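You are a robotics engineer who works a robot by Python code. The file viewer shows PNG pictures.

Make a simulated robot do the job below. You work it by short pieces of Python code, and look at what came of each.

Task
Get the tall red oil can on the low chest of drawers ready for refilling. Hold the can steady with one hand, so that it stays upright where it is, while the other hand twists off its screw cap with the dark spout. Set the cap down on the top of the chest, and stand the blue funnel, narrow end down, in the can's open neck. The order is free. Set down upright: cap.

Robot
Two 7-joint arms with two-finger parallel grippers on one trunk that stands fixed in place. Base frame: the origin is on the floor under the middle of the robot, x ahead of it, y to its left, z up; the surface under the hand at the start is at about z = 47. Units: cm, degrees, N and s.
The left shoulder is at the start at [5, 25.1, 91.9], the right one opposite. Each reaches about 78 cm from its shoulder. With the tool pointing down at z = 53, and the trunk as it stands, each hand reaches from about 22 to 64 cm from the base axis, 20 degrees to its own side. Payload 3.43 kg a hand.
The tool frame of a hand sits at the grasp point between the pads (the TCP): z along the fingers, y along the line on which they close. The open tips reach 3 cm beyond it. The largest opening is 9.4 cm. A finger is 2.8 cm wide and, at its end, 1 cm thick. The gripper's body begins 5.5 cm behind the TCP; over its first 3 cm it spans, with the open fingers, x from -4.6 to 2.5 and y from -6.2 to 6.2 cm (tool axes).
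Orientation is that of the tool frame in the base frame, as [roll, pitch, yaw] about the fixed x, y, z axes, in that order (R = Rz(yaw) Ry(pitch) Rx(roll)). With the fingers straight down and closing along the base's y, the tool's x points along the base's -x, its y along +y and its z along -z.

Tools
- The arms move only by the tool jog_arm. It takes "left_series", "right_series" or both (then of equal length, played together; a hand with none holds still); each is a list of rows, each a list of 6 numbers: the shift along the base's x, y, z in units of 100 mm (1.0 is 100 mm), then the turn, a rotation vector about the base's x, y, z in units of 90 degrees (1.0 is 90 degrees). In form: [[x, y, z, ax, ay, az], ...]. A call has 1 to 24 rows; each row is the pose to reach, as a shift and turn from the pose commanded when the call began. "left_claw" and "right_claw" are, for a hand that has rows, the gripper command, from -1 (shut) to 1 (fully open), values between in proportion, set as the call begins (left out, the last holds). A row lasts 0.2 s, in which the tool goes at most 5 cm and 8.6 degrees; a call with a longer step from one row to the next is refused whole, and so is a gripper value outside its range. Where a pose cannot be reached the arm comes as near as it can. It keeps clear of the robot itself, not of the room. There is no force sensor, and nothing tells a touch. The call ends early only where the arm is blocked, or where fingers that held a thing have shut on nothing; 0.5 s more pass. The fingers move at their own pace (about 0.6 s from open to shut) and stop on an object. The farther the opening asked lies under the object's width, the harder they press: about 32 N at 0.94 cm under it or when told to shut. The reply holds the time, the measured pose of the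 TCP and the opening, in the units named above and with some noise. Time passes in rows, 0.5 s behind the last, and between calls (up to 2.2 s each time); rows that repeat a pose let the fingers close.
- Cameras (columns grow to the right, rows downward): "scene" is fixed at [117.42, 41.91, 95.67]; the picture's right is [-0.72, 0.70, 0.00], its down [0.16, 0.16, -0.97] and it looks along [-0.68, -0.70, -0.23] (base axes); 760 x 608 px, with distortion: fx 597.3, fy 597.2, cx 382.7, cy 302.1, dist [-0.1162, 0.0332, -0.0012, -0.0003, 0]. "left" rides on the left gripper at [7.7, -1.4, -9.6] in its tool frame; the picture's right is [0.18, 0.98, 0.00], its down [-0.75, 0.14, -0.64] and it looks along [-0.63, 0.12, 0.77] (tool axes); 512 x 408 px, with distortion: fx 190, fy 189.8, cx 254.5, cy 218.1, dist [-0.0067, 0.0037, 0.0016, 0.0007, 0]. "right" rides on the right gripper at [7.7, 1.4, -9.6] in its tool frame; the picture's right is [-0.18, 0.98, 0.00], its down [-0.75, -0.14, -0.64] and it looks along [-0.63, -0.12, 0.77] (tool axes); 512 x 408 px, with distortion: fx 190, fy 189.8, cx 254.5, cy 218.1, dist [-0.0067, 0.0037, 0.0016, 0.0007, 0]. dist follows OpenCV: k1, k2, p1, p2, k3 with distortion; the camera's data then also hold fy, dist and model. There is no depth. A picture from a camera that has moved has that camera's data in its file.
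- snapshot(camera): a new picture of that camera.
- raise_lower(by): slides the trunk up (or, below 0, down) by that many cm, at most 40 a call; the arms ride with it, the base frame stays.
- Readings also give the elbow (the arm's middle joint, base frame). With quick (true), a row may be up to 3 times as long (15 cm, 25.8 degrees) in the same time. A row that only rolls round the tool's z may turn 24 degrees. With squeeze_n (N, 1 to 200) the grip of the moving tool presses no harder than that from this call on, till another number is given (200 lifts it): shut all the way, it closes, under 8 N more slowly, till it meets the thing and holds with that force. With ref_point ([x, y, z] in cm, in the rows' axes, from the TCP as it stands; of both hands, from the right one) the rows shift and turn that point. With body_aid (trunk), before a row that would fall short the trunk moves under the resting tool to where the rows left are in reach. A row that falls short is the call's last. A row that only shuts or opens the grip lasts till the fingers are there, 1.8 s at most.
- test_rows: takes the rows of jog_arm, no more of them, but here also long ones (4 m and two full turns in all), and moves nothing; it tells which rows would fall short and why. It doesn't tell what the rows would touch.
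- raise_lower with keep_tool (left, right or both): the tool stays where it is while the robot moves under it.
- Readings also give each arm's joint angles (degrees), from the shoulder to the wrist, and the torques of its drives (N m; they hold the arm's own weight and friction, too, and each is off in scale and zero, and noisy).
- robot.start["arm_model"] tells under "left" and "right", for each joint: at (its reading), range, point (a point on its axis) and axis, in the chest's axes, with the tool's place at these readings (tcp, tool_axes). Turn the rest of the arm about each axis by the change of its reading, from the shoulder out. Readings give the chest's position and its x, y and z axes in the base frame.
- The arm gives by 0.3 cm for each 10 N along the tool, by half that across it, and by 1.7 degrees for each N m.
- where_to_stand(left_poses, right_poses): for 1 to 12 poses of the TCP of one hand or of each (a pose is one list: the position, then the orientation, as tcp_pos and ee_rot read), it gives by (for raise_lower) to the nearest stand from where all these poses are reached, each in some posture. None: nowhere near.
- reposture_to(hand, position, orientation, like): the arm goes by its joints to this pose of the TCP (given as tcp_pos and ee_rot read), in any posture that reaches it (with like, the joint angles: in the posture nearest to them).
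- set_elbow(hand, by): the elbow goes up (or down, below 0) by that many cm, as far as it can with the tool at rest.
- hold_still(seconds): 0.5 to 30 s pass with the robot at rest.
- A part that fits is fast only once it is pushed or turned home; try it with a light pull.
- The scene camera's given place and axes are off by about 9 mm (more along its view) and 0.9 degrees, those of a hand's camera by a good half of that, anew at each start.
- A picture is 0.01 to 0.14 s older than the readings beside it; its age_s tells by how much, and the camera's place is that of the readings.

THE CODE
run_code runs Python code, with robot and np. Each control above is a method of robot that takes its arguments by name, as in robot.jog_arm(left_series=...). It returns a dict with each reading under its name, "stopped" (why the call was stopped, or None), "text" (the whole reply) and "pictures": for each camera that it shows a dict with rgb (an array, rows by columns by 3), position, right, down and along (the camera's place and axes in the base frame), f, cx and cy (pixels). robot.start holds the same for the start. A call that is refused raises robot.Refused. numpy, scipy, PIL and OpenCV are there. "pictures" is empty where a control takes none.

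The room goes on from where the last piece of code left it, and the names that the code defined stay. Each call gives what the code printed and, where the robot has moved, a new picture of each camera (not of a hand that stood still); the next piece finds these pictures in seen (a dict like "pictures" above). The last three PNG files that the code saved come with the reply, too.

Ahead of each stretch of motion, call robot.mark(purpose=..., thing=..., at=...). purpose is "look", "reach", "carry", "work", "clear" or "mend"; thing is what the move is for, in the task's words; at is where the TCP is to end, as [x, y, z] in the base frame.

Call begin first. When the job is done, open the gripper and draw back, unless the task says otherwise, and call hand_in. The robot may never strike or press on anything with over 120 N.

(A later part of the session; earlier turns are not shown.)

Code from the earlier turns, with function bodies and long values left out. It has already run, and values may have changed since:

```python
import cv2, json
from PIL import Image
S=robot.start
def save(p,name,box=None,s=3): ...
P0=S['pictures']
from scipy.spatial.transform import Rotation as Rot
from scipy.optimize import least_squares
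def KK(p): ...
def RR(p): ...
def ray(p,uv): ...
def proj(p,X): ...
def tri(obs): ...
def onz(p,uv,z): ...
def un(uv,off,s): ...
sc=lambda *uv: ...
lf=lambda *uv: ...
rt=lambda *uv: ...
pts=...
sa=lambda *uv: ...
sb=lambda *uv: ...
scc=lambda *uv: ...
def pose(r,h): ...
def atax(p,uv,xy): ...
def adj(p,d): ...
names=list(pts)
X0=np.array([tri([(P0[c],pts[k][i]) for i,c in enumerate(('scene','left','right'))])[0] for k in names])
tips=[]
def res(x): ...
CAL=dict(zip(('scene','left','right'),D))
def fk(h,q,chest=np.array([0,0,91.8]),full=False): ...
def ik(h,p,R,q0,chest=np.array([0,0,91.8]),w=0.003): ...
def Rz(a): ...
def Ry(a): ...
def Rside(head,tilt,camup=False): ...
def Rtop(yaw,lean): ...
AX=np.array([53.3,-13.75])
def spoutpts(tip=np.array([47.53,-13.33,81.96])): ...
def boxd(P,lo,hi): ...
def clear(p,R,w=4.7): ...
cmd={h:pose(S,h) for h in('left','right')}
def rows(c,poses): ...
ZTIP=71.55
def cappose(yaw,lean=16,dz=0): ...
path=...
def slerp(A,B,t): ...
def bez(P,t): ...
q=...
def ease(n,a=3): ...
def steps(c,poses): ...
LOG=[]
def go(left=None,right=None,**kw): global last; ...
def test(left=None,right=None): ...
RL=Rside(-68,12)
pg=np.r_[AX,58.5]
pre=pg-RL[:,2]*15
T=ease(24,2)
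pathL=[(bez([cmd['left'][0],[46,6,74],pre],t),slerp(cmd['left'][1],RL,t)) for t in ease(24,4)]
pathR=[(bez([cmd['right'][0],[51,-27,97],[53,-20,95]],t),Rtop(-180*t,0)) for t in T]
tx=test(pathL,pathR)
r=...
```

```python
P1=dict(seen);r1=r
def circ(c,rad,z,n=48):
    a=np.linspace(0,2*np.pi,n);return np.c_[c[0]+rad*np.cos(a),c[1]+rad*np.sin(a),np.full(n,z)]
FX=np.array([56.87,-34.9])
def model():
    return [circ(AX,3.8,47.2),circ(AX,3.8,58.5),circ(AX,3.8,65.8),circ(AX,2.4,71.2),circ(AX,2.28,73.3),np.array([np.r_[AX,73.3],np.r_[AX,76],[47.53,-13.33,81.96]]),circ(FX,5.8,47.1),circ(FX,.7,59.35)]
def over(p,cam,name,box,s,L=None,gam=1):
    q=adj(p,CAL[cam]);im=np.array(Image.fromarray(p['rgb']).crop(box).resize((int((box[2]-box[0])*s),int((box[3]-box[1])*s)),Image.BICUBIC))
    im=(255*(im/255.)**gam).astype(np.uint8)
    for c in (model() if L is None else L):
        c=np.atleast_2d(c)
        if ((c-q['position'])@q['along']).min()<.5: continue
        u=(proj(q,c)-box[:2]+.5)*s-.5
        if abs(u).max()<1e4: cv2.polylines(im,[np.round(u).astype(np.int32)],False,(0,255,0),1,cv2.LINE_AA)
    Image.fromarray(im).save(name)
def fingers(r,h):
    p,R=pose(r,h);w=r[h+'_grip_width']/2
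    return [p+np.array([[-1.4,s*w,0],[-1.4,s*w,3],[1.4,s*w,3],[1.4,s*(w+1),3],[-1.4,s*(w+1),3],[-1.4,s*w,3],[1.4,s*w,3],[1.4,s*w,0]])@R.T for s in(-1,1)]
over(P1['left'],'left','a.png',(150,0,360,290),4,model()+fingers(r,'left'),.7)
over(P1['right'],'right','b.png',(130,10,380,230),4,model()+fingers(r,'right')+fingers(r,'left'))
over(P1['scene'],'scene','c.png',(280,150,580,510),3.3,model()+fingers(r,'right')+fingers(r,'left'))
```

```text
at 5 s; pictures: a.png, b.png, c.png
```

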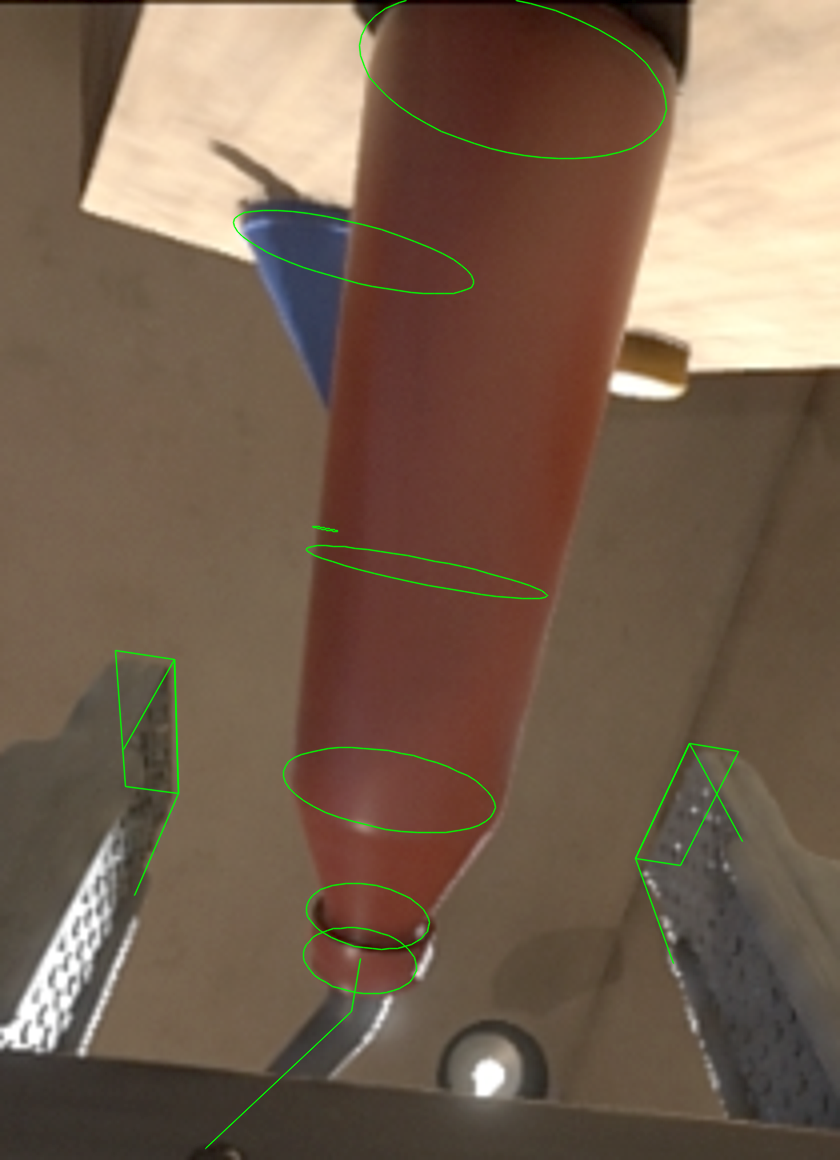

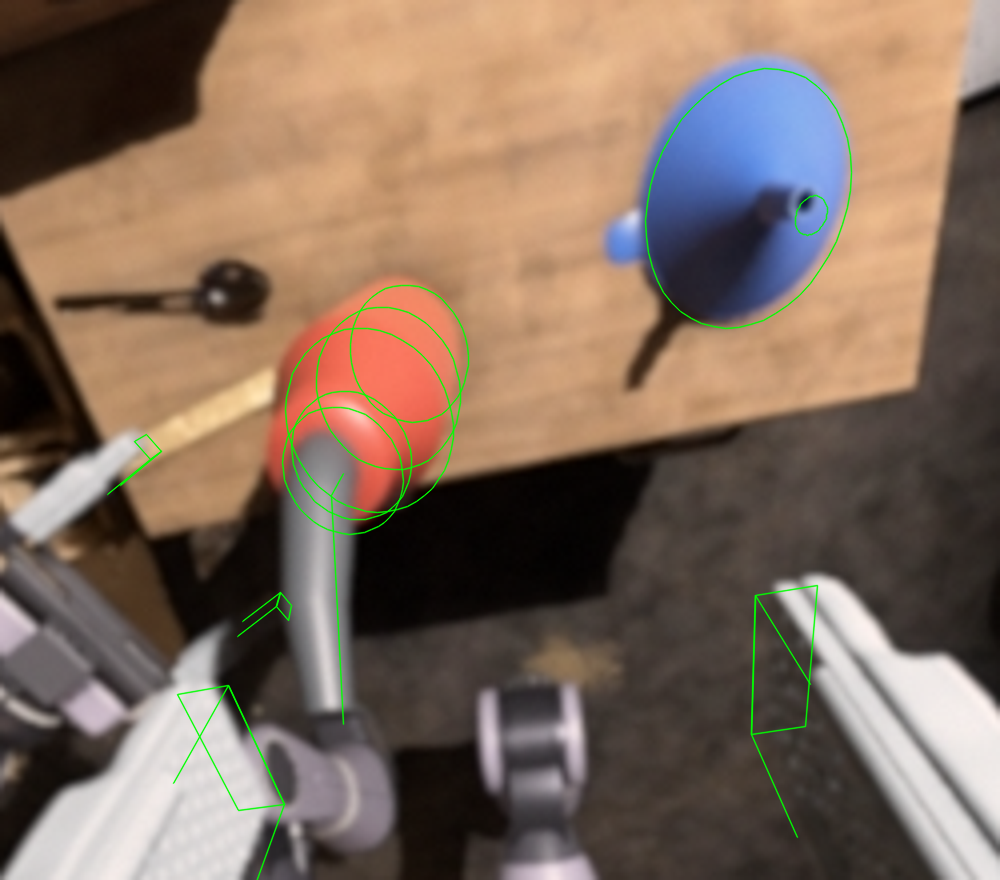

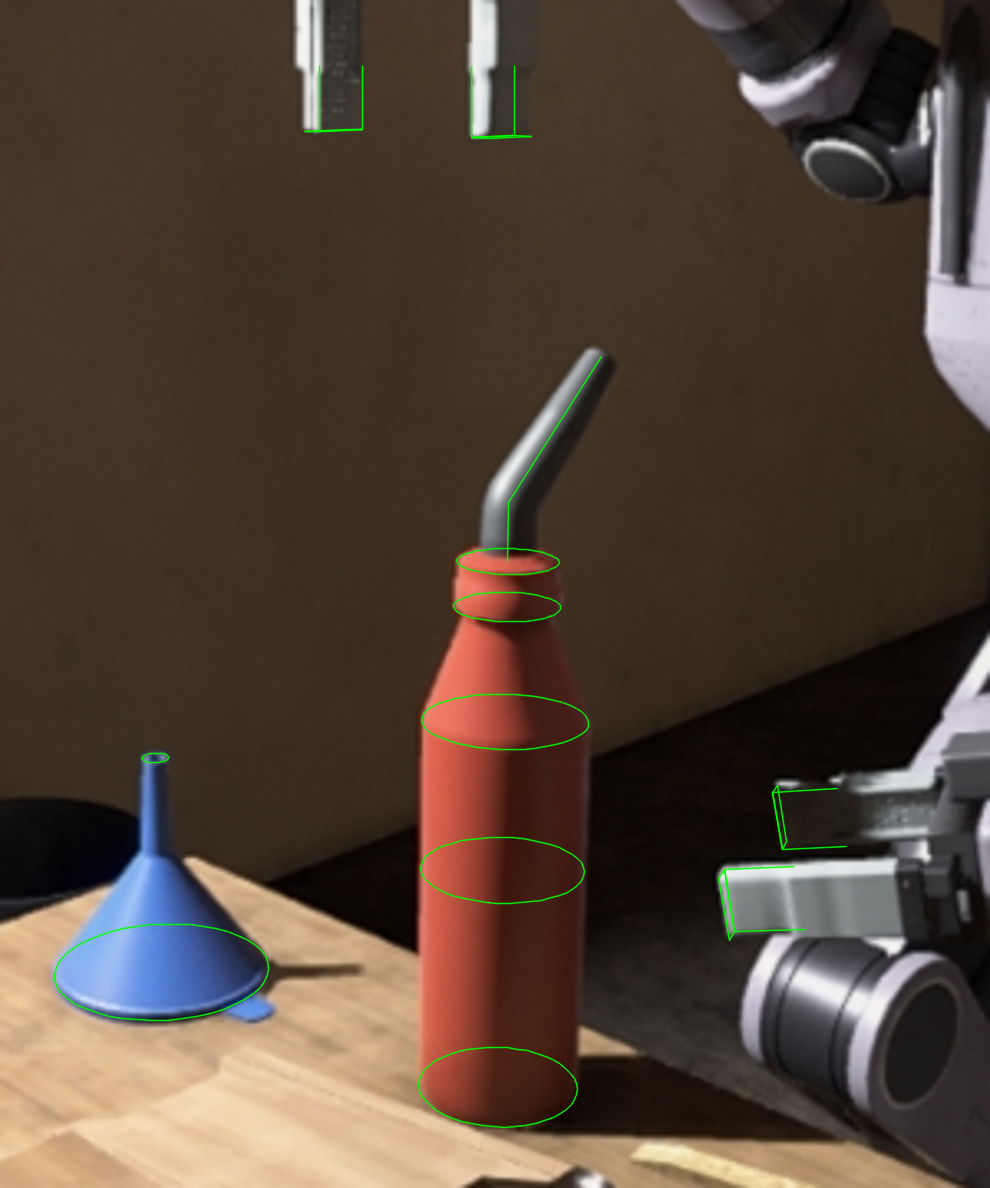

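```python
over(P1['right'],'right','a.png',(150,135,370,240),5,[],.55)
over(P0['right'],'right','b.png',(150,135,370,240),5,[],.8)
over(P1['left'],'left','c.png',(165,150,345,280),6,[],.65)
```

```text
at 5 s; pictures: a.png, b.png, c.png
```

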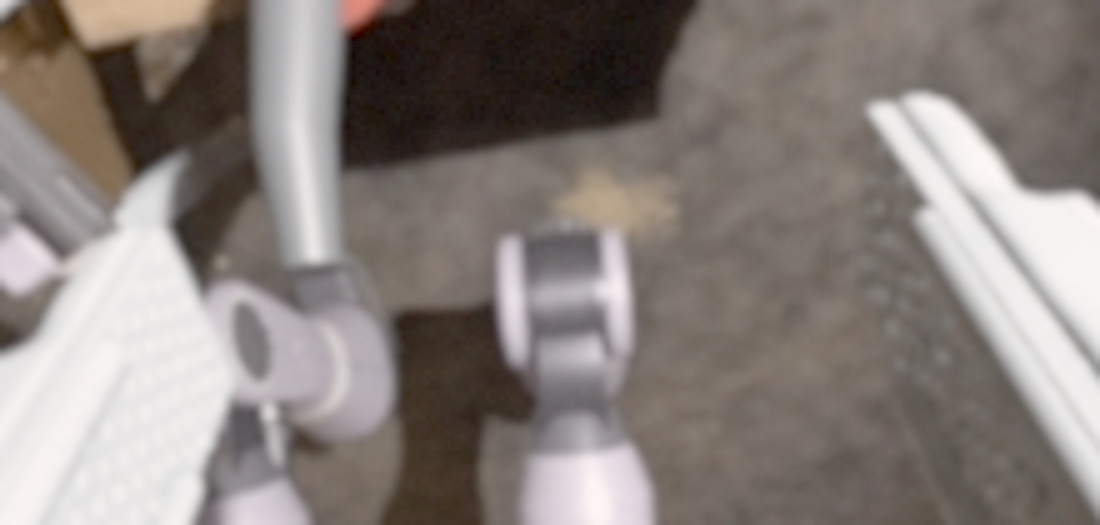

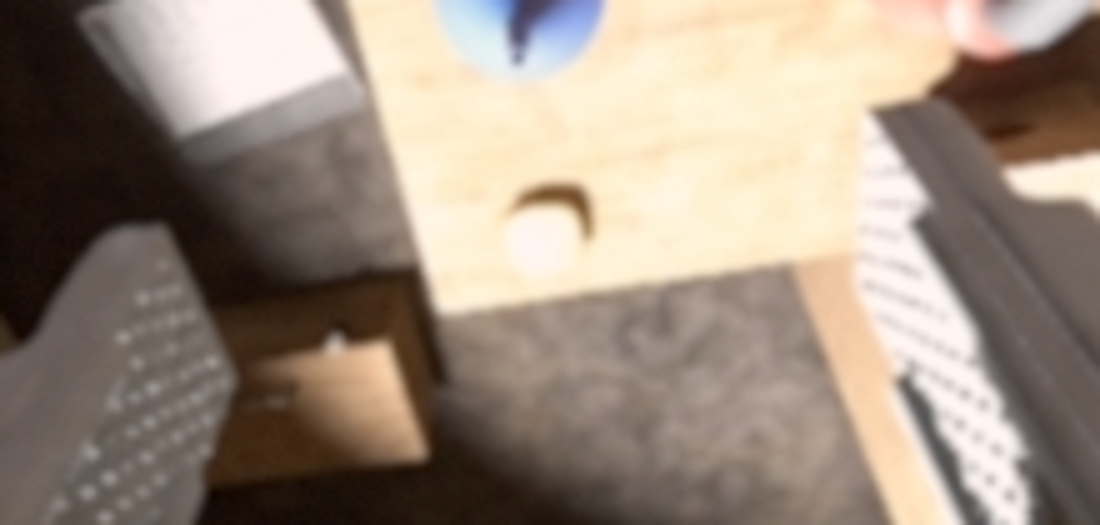

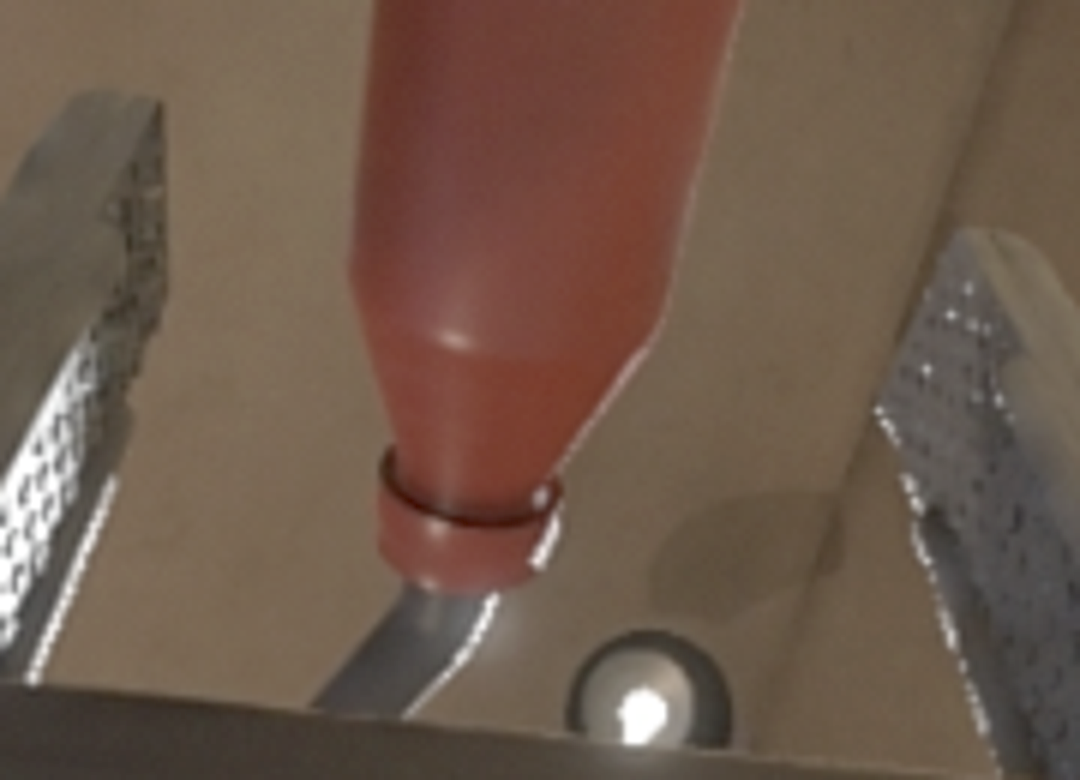

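```python
OBS=[]  # (cam,pic,kind,what,uv,sigma)
for k in names:
    if k=='captop':continue
    for i,c in enumerate(('scene','left','right')): OBS.append((c,P0[c],'pt',k,pts[k][i],1.2 if k in('soap',) else .6))
for Xt,uv in tips: OBS.append(('scene',P0['scene'],'fix',Xt,uv,.7))
def tp(r,h,v): p,R=pose(r,h);return p+R@np.array(v,float)
for v,uv in (((1.4,-4.7,3),(162,223)),((-1.4,-4.7,3),(238,385)),((1.4,4.7,3),(864,107)),((-1.4,4.7,3),(856,287))): OBS.append(('right',P0['right'],'fix',tp(S,'right',v),un(uv,(150,135),5),1.))
for v,uv in (((1.4,-4.7,3),(162,100)),((-1.4,-4.7,3),(168,297)),((1.4,4.7,3),(957,230)),((-1.4,4.7,3),(872,402))): OBS.append(('left',P1['left'],'fix',tp(r1,'left',v),un(uv,(165,150),6),1.))
s1=lambda *uv:un(uv,(280,150),3.3);l1=lambda *uv:un(uv,(150,0),4);rr1=lambda *uv:un(uv,(130,10),4)
OBS+=[('scene',P1['scene'],'fix',tp(r1,'right',(0,5.2,3)),s1(333,130),.7),('scene',P1['scene'],'fix',tp(r1,'right',(0,-5.2,3)),s1(502,136),.7),('scene',P1['scene'],'fix',tp(r1,'left',(0,4.7,3)),s1(724,906),.7),('scene',P1['scene'],'fix',tp(r1,'left',(0,-5.7,3)),s1(778,815),1.)]
for k,uv in dict(ftip=(804,201),tab=(624,238),c1=(917,386),c2=(152,540)).items(): OBS.append(('right',P1['right'],'pt',k,rr1(*uv),.7))
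OBS.append(('right',P1['right'],'pt','spout',un((311,258),(150,135),5),2.))
OBS.append(('left',P1['left'],'pt','c1',l1(82,207),.7))
for uv in((345,300),(632,300),(317,550),(563,550),(296,740),(517,740)): OBS.append(('left',P1['left'],'cyl',0,l1(*uv),.6))
for uv in(sa(124,900),sa(483,900),sc(644,600),sc(769,600)): OBS.append(('scene',P0['scene'],'cyl',0,uv,.6))
for uv in(sa(193,600),sa(423,600)): OBS.append(('scene',P0['scene'],'cyl',1,uv,.6))
for uv in((378,490),(561,515)): OBS.append(('left',P1['left'],'cyl',1,un(uv,(165,150),6),.6))
PN=[k for k in names if k!='captop'];CN=['scene','left','right']
def bundle():
    def res(x):
        D=x[:18].reshape(3,6);a=x[18:20];rad=x[20:22];X=x[22:].reshape(-1,3);r=[]
        for c,p,kind,w,uv,sg in OBS:
            q=adj(p,D[CN.index(c)])
            if kind=='cyl':
                o,d=ray(q,uv);n=np.array([-d[1],d[0]])/np.hypot(*d[:2]);dist=np.linalg.norm(a-o[:2])/np.hypot(*d[:2])
                r.append((abs((a-o[:2])@n)-rad[w])/dist*q['f']/sg)
            else: r+=list((proj(q,X[PN.index(w)] if kind=='pt' else w)[0]-uv)/sg)
        for i in range(3):
            s=1 if i==0 else .55
            r+=list(D[i,:3]/(0.55*s*np.array([1,1,1.5])))+list(D[i,3:]/(0.55*s))
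        z=[X[PN.index(k),2] for k in('c1','c2','c3')]; r+=[(z[0]-z[1])/.03,(z[0]-z[2])/.03]
        return np.array(r)
    o=least_squares(res,np.r_[np.zeros(18),AX,3.8,2.4,X0[:len(PN)].ravel()],loss='soft_l1',f_scale=2)
    sd=np.sqrt(np.diag(np.linalg.inv(o.jac.T@o.jac)))
    print(o.cost,len(o.fun),abs(o.fun).max());print(o.x[:18].reshape(3,6));print('axis,radii',o.x[18:22],sd[18:22])
    for k,X,s in zip(PN,o.x[22:].reshape(-1,3),sd[22:].reshape(-1,3)):print(k,X,s)
    return o.x
xb=bundle();CAL=dict(zip(CN,xb[:18].reshape(3,6)));AX=xb[18:20];PT=dict(zip(PN,xb[22:].reshape(-1,3)))
```

```text
25.781251165583576 120 2.519949559307093
[[ 0.4   0.07 -0.14 -0.21  0.29 -0.19]
 [-0.29 -0.41  0.29  0.11 -0.07 -0.19]
 [ 0.18  0.13  1.14  0.31  0.16  0.27]]
axis,radii [ 53.46 -13.48   3.71   2.39] [0.05 0.07 0.03 0.05]
spout [ 47.67 -13.29  81.85] [0.06 0.06 0.1 ]
ftip [ 57.06 -34.62  59.49] [0.08 0.09 0.14]
c1 [ 45.48 -46.06  46.86] [0.08 0.12 0.11]
c2 [45.31  7.65 46.86] [0.11 0.09 0.11]
c3 [ 81.23 -46.06  46.86] [0.13 0.17 0.11]
tab [ 56.44 -27.95  47.2 ] [0.08 0.1  0.16]
soap [ 74.72 -36.17  48.63] [0.2  0.28 0.26]
at 5 s; pictures: none, as the robot has not moved
```

```python
ZT=46.9;FX=PT['ftip'][:2].copy()
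spoutpts.__defaults__=(PT['spout'],)
pg=np.r_[AX,58.5]-RL[:,2]*0.3
Y0=48;LEAN=14
pc,Rc=cappose(Y0,LEAN);preR=pc-Rc[:,2]*8
n=18;T=ease(n,3)
pathL=[(cmd['left'][0]+(pg-cmd['left'][0])*t,RL) for t in ease(12,4)]+[(pg,RL)]*(n-12)
pathR=[(bez([cmd['right'][0],[54,-16,92],[55.5,-12,88],preR],t),Rtop(180+(Y0-180)*t,LEAN*t*t)) for t in T]
print(steps(cmd['left'],pathL),steps(cmd['right'],pathR),np.min([clear(p,R,9.4) for p,R in pathR],0))
tx=test(pathL,pathR);print(tx)
if 'every row' in tx and steps(cmd['right'],pathR)[1]<8.6 and np.min([clear(p,R,9.4) for p,R in pathR])>1.5:
    robot.mark(purpose='reach',thing='red oil can',at=[float(a) for a in pg])
    r=go(pathL,pathR)
```

```text
(np.float64(1.688131964666588), np.float64(2.993621902617419e-14)) (np.float64(1.0518982427164012), np.float64(8.598547555199668)) [ 7.54  1.09 11.3 ]
every row is in reach
at 5 s; pictures: scene
```

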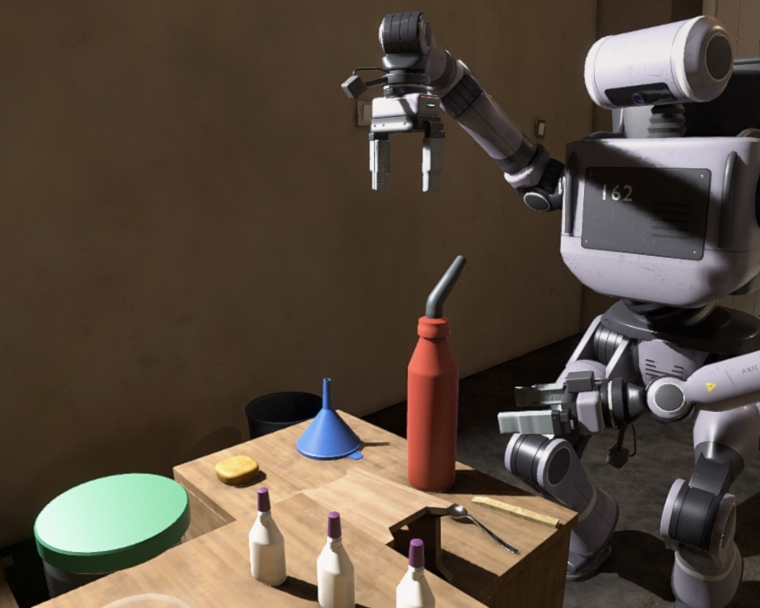

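```python
n=22;T=ease(n,4);TR=np.r_[ease(19,3),1,1,1]
pathL=[(cmd['left'][0]+(pg-cmd['left'][0])*t,RL) for t in ease(n,5)]
pathR=[(bez([cmd['right'][0],[54.5,-15.5,94],[56,-11,90],preR],t),Rtop(180+(Y0-180)*u,LEAN*u)) for t,u in zip(T,TR)]
cl=np.array([clear(p,R,9.4) for p,R in pathR]);print(steps(cmd['right'],pathR),cl[:,1])
tx=test(pathL,pathR);print(tx)
if 'every row' in tx and steps(cmd['right'],pathR)[1]<8.6 and cl.min()>1.5:
    robot.mark(purpose='reach',thing='red oil can',at=[float(a) for a in pg])
    r=go(pathL,pathR);r2=r
    P2={c:robot.snapshot(camera=c)['pictures'][c] for c in CN}
    def model():
        return [circ(AX,3.72,47.3),circ(AX,3.72,58.5),circ(AX,3.72,65.8),circ(AX,2.4,71.2),circ(AX,2.28,73.3),np.array([np.r_[AX,73.3],np.r_[AX,76],PT['spout']]),circ(FX,5.8,47.3),circ(FX,.7,59.45)]
    over(P2['left'],'left','a.png',(80,0,420,300),3,model()+fingers(r,'left'),.7)
    over(P2['right'],'right','b.png',(130,40,380,280),4,model()+fingers(r,'right')+fingers(r,'left'))
    over(P2['scene'],'scene','c.png',(330,180,560,510),3.5,model()+fingers(r,'right')+fingers(r,'left'))
```

```text
(np.float64(1.0834749373835602), np.float64(7.99633509825614)) [10.26 10.42 10.63 10.87 11.16 10.64  9.6   8.58  7.58  6.54  5.59  4.85  4.34  3.76  3.21  3.1   3.28  3.17  2.96  2.72  2.59  2.55]
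every row is in reach
left err [-0.14 -0.03  0.05] [ 0.    0.25 -0.18]
right err [ 0.12  0.01 -0.05] [-0.01  0.14 -0.02]
t: 10.2
left_tcp_pos: [53.21, -13.24, 58.61]
left_ee_rot: [-178.9, 77.9, 112.9]
left_grip_width: 9.4
left_joint angles: [59.3, 1.0, -100.7, 49.0, 31.7, 19.4, 36.1]
left_joint torques: [13.33, -1.96, 5.27, 1.34, 0.13, 0.73, -0.13]
left_elbow: [30.44, 23.66, 76.0]
right_tcp_pos: [55.36, -11.5, 82.17]
right_ee_rot: [179.9, -14.1, -132.0]
right_grip_width: 9.39
right_joint angles: [111.5, -3.8, -130.3, 37.1, -48.2, 98.8, 162.7]
right_joint torques: [13.79, 1.54, 2.1, -3.41, -0.01, 0.2, -0.04]
right_elbow: [33.33, -21.63, 101.6]
left joints allow a turn about the tool's z of: [260.0, -150.0]
right joints allow a turn about the tool's z of: [10.0, -340.0]
trunk travel left (down, up): [-13.4, 29.8]
chest position: [0.02, 0.02, 91.82]
chest axes: [[1.0, 0.0, 0.0], [0.0, 1.0, 0.0001], [0.0, -0.0001, 1.0]]
at 10 s; pictures: scene, right, left, a.png, b.png, c.png
```

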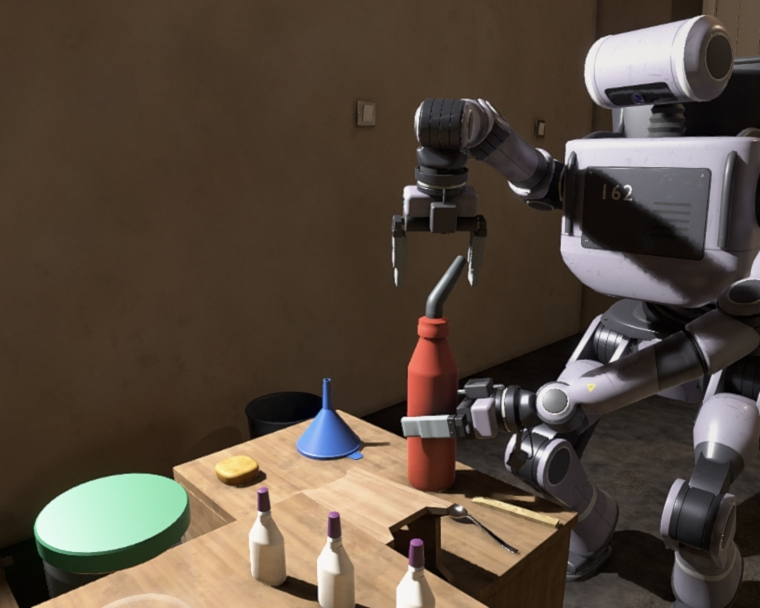

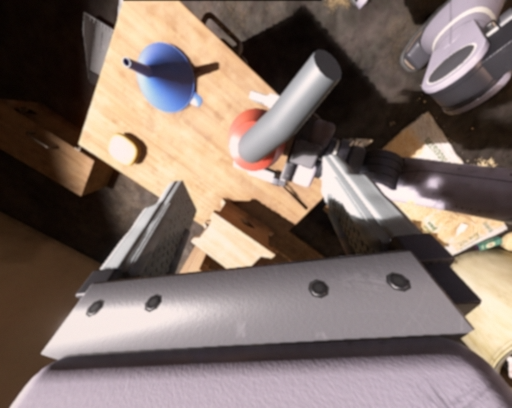

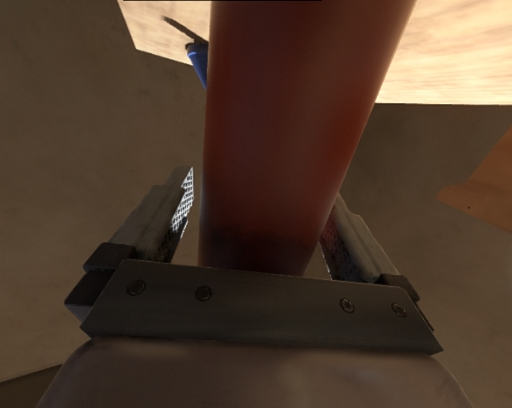

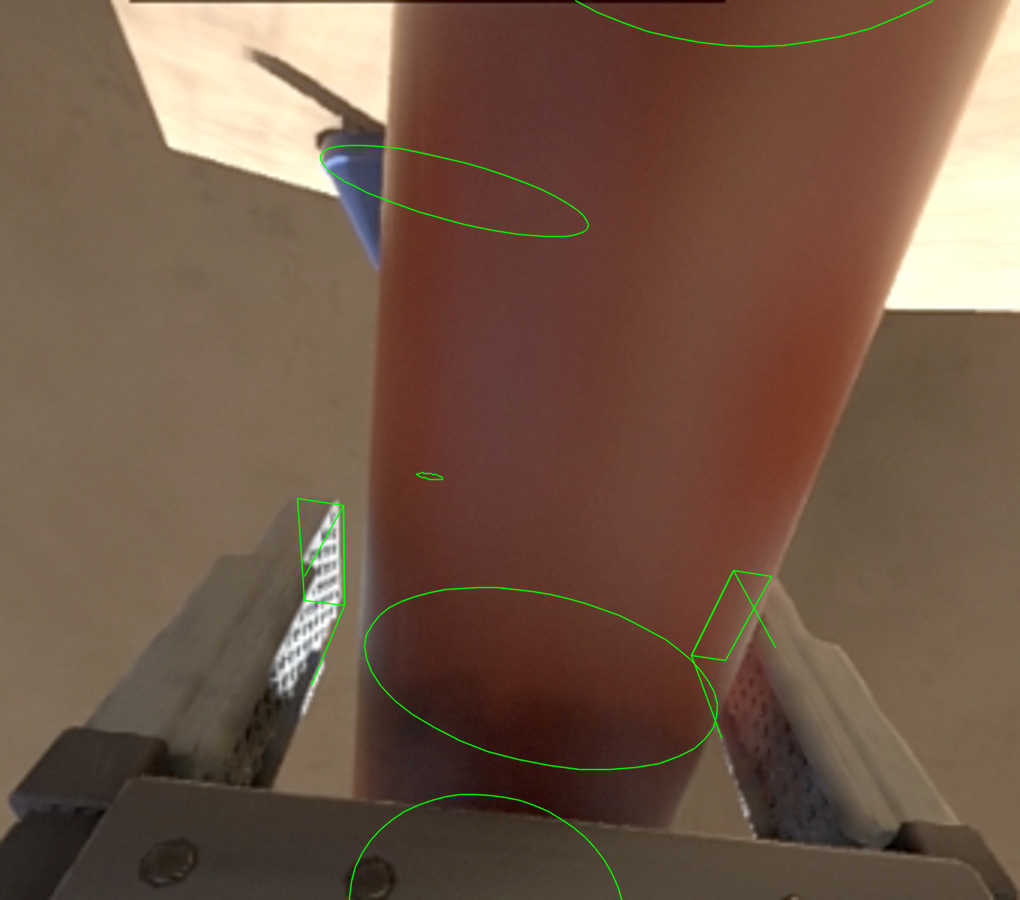

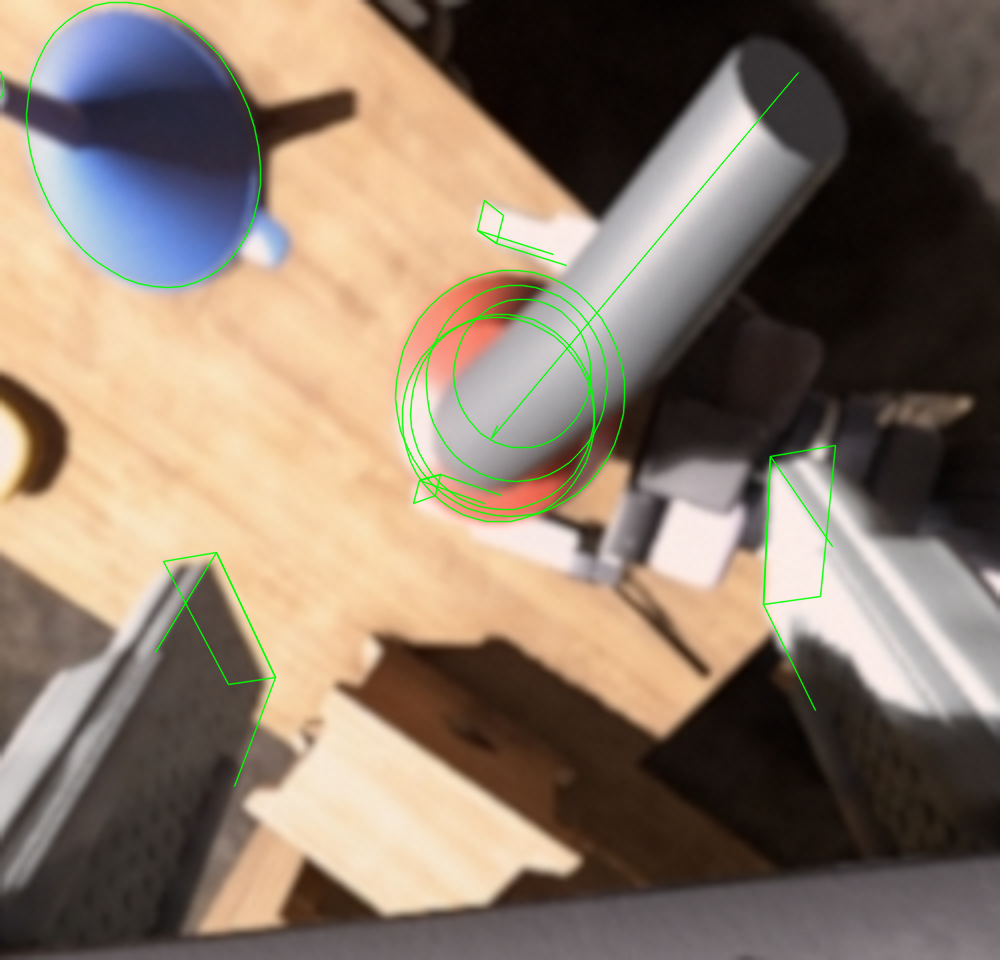

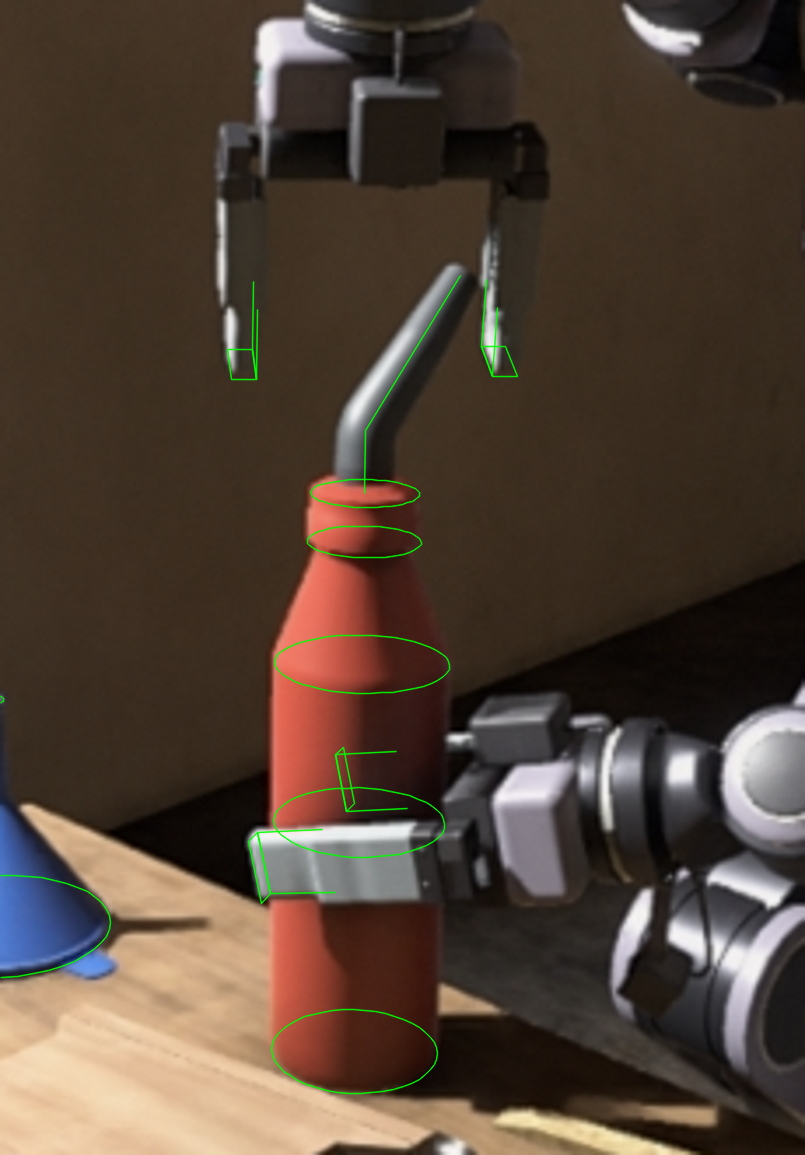

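```python
ZTIP=71.7;Y0=45
pc,Rc=cappose(Y0,LEAN)
n=9;T=ease(n,3)
pgl=pg+np.array([.13,.04,0])
pathL=[(pgl,RL)]*n
pathR=[(cmd['right'][0]+(pc-[.1,0,0]-cmd['right'][0])*t,slerp(cmd['right'][1],Rc,t)) for t in T]
cl=np.array([clear(p,R,8) for p,R in pathR]);print(cl.min(0))
tx=test(pathL,pathR);print(tx)
if 'every row' in tx:
    robot.mark(purpose='reach',thing='screw cap with the dark spout',at=[float(a) for a in pc])
    r=go(pathL,pathR,left_claw=-1,right_claw=0.65);r3=r
    P3={c:robot.snapshot(camera=c)['pictures'][c] for c in CN}
    def model():
        return [circ(AX,3.72,47.3),circ(AX,3.72,65.9),circ(AX,2.4,71.35),circ(AX,2.28,73.5),np.array([np.r_[AX,73.3],np.r_[AX,76],PT['spout']]),circ(FX,5.7,47.3),circ(FX,.7,59.45)]
    over(P3['right'],'right','b.png',(130,40,430,320),3.5,model()+fingers(r,'right'))
    over(P3['scene'],'scene','c.png',(370,220,500,380),7,model()+fingers(r,'right'),.75)
```

```text
[1.24 1.82 4.13]
every row is in reach
left err [ 0.1  -0.09  0.21] [0.16 0.13 0.01]
right err [-0.02  0.01 -0.01] [-0.07  0.07  0.3 ]
t: 12.4
left_tcp_pos: [53.58, -13.26, 58.77]
left_ee_rot: [-179.7, 77.8, 112.3]
left_grip_width: 7.73
left_joint angles: [59.6, 0.8, -100.9, 48.6, 31.7, 19.6, 36.4]
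left_joint torques: [13.94, -2.6, 5.18, 1.04, 0.13, 0.74, -0.08]
left_elbow: [30.51, 23.53, 76.45]
right_tcp_pos: [53.85, -12.96, 74.6]
right_ee_rot: [180.0, -14.1, -134.7]
right_grip_width: 7.8
right_joint angles: [108.7, 2.2, -132.2, 52.1, -50.3, 86.7, 171.1]
right_joint torques: [14.14, 0.54, 2.91, -3.33, 0.09, 0.28, -0.08]
right_elbow: [33.55, -24.87, 100.04]
left joints allow a turn about the tool's z of: [260.0, -150.0]
right joints allow a turn about the tool's z of: [0.0, -350.0]
trunk travel left (down, up): [-13.4, 29.8]
chest position: [0.02, 0.02, 91.82]
chest axes: [[1.0, 0.0, 0.0001], [0.0, 1.0, 0.0], [-0.0001, 0.0, 1.0]]
at 12 s; pictures: scene, right, left, b.png, c.png
```

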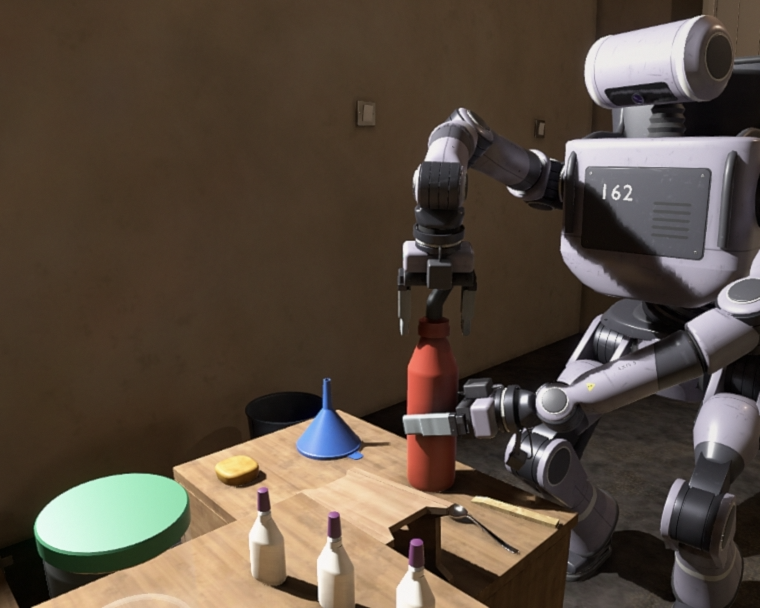

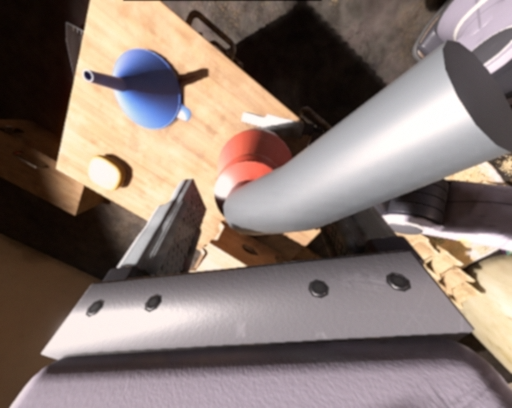

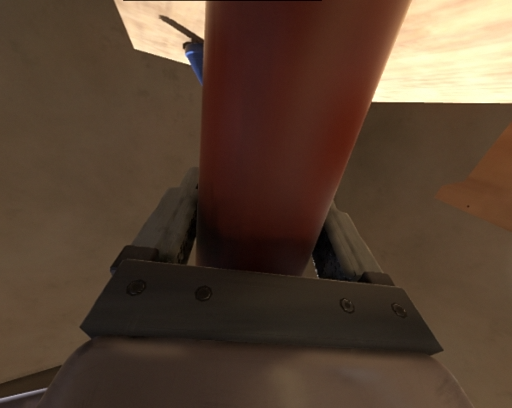

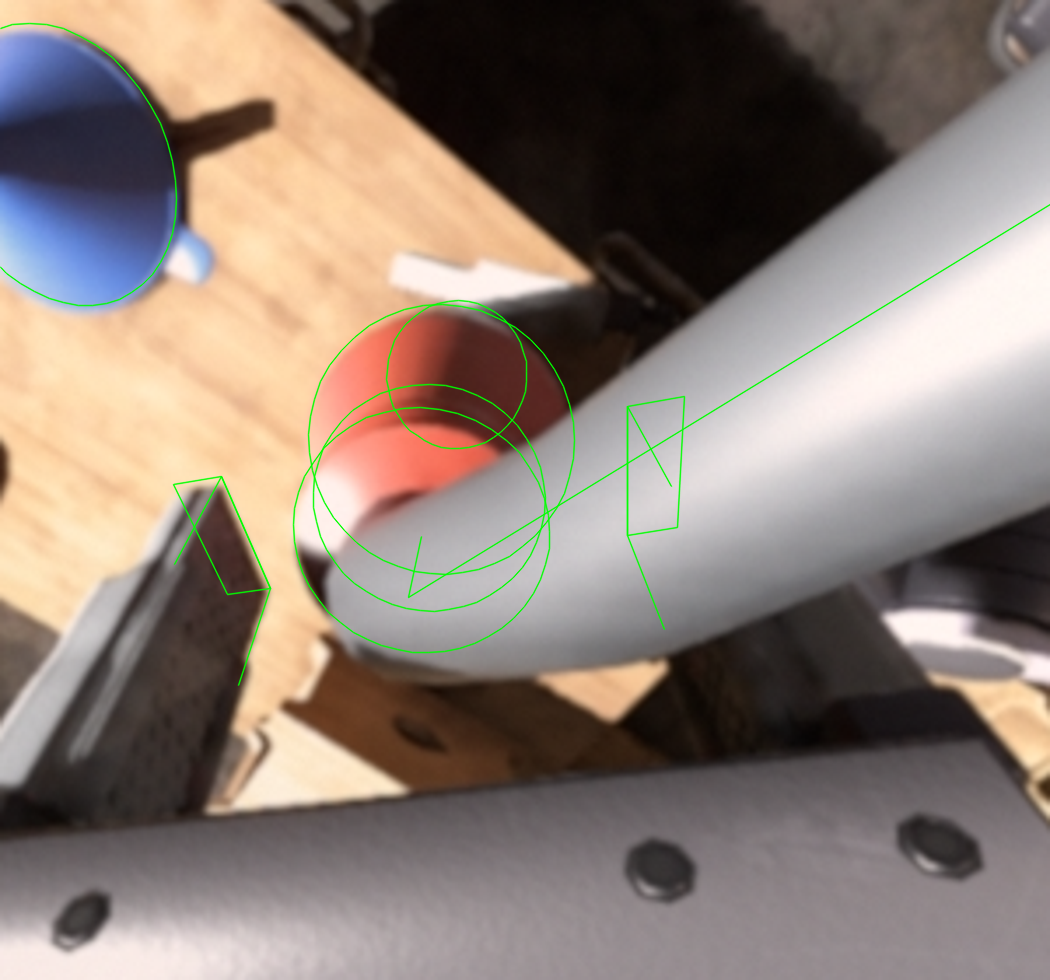

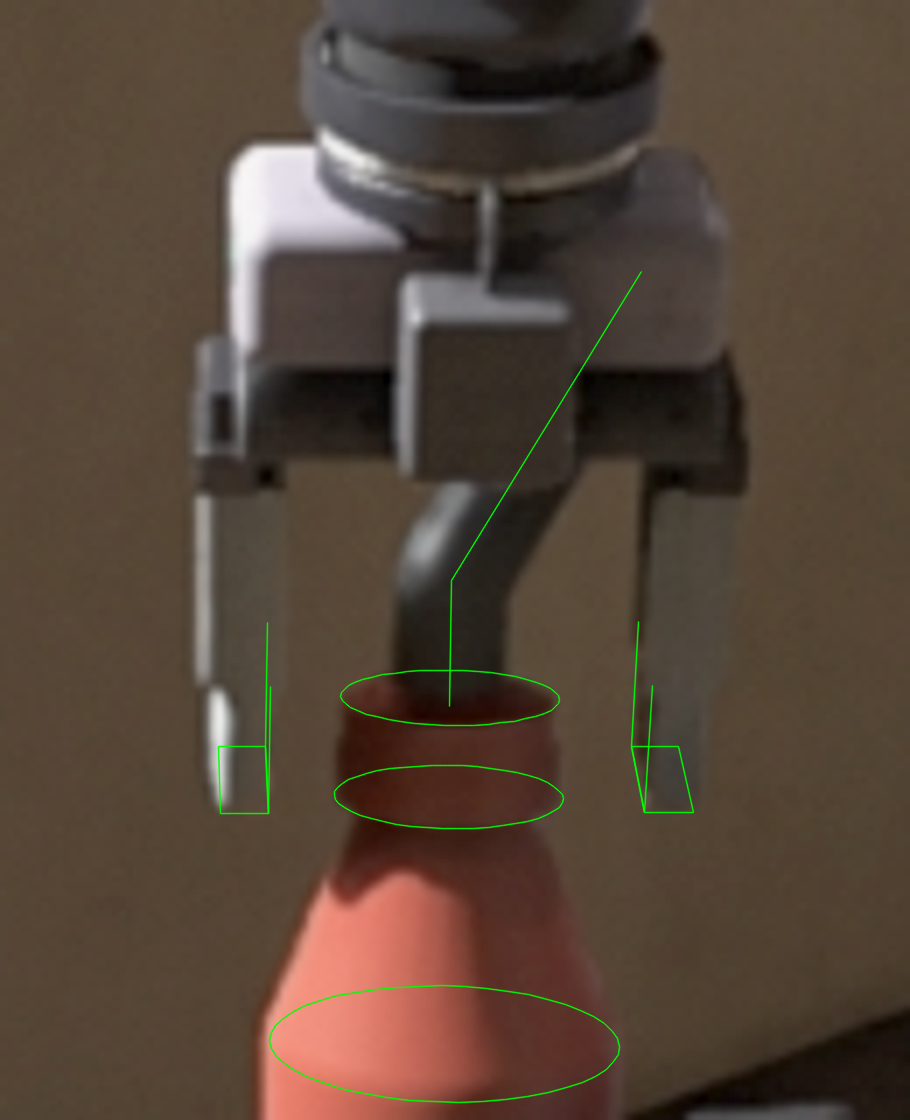

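```python
AX=AX+np.array([.14,.11])
robot.mark(purpose='reach',thing='screw cap with the dark spout',at=[float(a) for a in cappose(Y0,LEAN)[0]])
r=go(right=[cappose(Y0,LEAN)]*3,right_claw=-1);r4=r;P4=r['pictures']
if 4.1<r['right_grip_width']<5.1:
    path=[cappose(Y0+165*t,LEAN,.3*165*t/360) for t in ease(23,4)]
    tx=test(right=path);print(tx,steps(cmd['right'],path))
    if 'every row' in tx:
        robot.mark(purpose='work',thing='screw cap with the dark spout',at=[float(a) for a in path[-1][0]])
        r=go(right=path);r5=r;P5=r['pictures']
        over(P4['right'],'right','a.png',(130,20,512,320),2.5,model()+fingers(r4,'right'))
        over(P5['right'],'right','b.png',(130,20,512,320),2.5,model()[:4]+fingers(r,'right'))
        over(P5['scene'],'scene','c.png',(350,220,520,500),4,model()[:4]+fingers(r,'right'),.75)
```

```text
right err [-0.08 -0.05 -0.13] [-0.21  0.07  0.32]
t: 13.6
left_tcp_pos: [53.57, -13.24, 58.79]
left_ee_rot: [-179.5, 77.8, 112.2]
left_grip_width: 7.73
left_joint angles: [59.6, 0.8, -100.9, 48.6, 31.7, 19.6, 36.5]
left_joint torques: [13.0, -2.47, 5.11, 1.08, 0.15, 0.59, -0.12]
left_elbow: [30.51, 23.53, 76.45]
right_tcp_pos: [54.03, -12.91, 74.48]
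right_ee_rot: [-179.9, -14.2, -134.7]
right_grip_width: 4.59
right_joint angles: [108.3, 1.7, -132.1, 50.7, -50.3, 87.2, 170.6]
right_joint torques: [14.43, 0.3, 3.4, -3.18, 0.46, 0.37, -0.1]
right_elbow: [33.84, -24.66, 100.14]
right joints allow a turn about the tool's z of: [0.0, -350.0]
trunk travel left (down, up): [-13.4, 29.8]
chest position: [0.02, 0.02, 91.82]
chest axes: [[1.0, 0.0, 0.0001], [0.0, 1.0, 0.0], [-0.0001, 0.0, 1.0]]
every row is in reach (np.float64(0.10677029233927142), np.float64(8.418367346938812))
right err [ 0.05 -0.    0.03] [ 0.13 -0.04  0.22]
t: 19.1
left_tcp_pos: [53.62, -13.32, 58.65]
left_ee_rot: [-175.8, 77.9, 116.2]
left_grip_width: 7.73
left_joint angles: [59.8, 0.9, -101.1, 48.8, 32.0, 19.6, 37.2]
left_joint torques: [12.36, -3.95, 3.79, 1.98, -0.49, 0.77, -0.56]
left_elbow: [30.7, 23.87, 76.48]
right_tcp_pos: [53.02, -13.74, 74.78]
right_ee_rot: [-179.9, -14.1, 30.2]
right_grip_width: 4.59
right_joint angles: [109.2, 28.1, -115.3, 87.9, -78.1, 62.5, 25.8]
right_joint torques: [12.89, -1.36, 5.83, -2.22, -0.21, -0.78, -0.11]
right_elbow: [31.1, -37.53, 99.76]
right joints allow a turn about the tool's z of: [160.0, -190.0]
trunk travel left (down, up): [-13.4, 29.8]
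chest position: [0.0, -0.1, 91.79]
chest axes: [[1.0, 0.0, 0.0002], [0.0, 1.0, 0.0], [-0.0002, 0.0, 1.0]]
Traceback (most recent call last):
  File "code14", line 11, in <module>
    over(P4['right'],'right','a.png',(130,20,512,320),2.5,model()+fingers(r4,'right'))
         ~~^^^^^^^^^
KeyError: 'right'
at 19 s; pictures: scene, right, left
```

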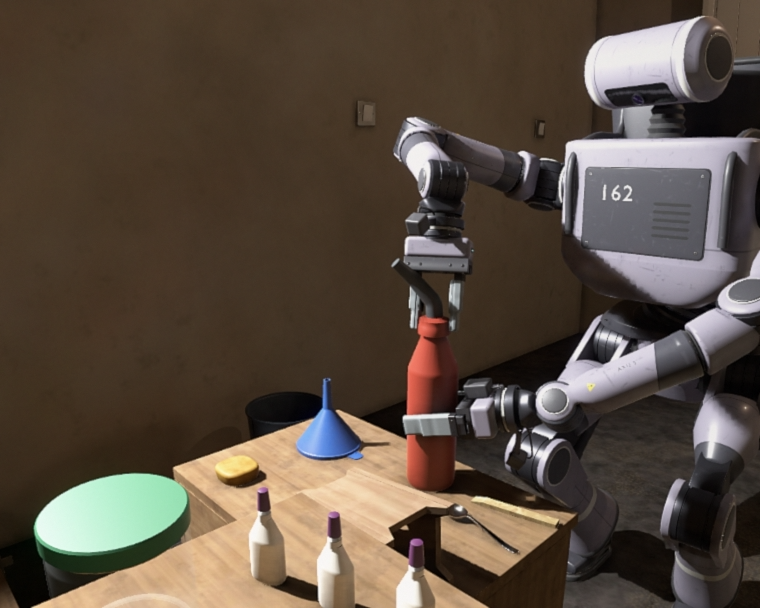

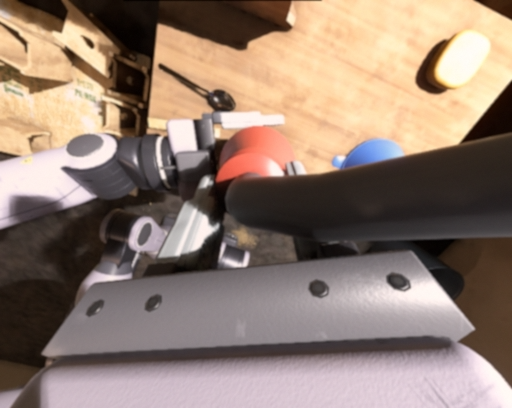

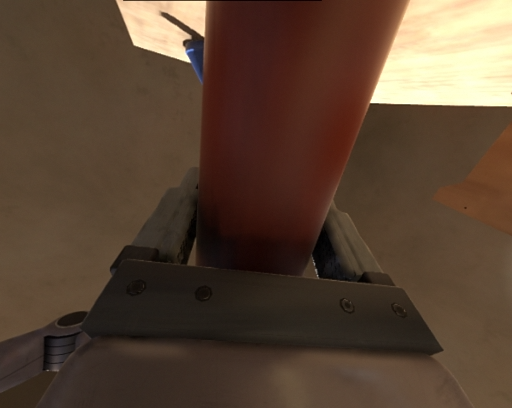

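```python
def snap(cs=CN,n=1):
    out={}
    for c in cs:
        L=[robot.snapshot(camera=c)['pictures'][c] for _ in range(n)];p=dict(L[0])
        p['rgb']=np.mean([a['rgb'] for a in L],0).round().astype(np.uint8)
        for k in('position','right','down','along'):p[k]=np.mean([a[k] for a in L],0)
        out[c]=p
    return out
P5=snap(n=3)
over(P5['right'],'right','b.png',(130,20,512,320),2.5,model()[:4]+fingers(r,'right'),.6)
over(P5['scene'],'scene','c.png',(370,220,500,380),7,model()[:4]+fingers(r,'right'),.75)
im=np.hstack([P3['left']['rgb'][:290,180:420],P5['left']['rgb'][:290,180:420]])
Image.fromarray(np.clip(im*2.0,0,255).astype(np.uint8)).resize((1200,725),Image.BICUBIC).save('a.png')
print(onz(adj(P5['scene'],CAL['scene']),(396,262),82))
```

```text
[ 57.67 -17.11  82.  ]
at 19 s; pictures: b.png, c.png, a.png
```

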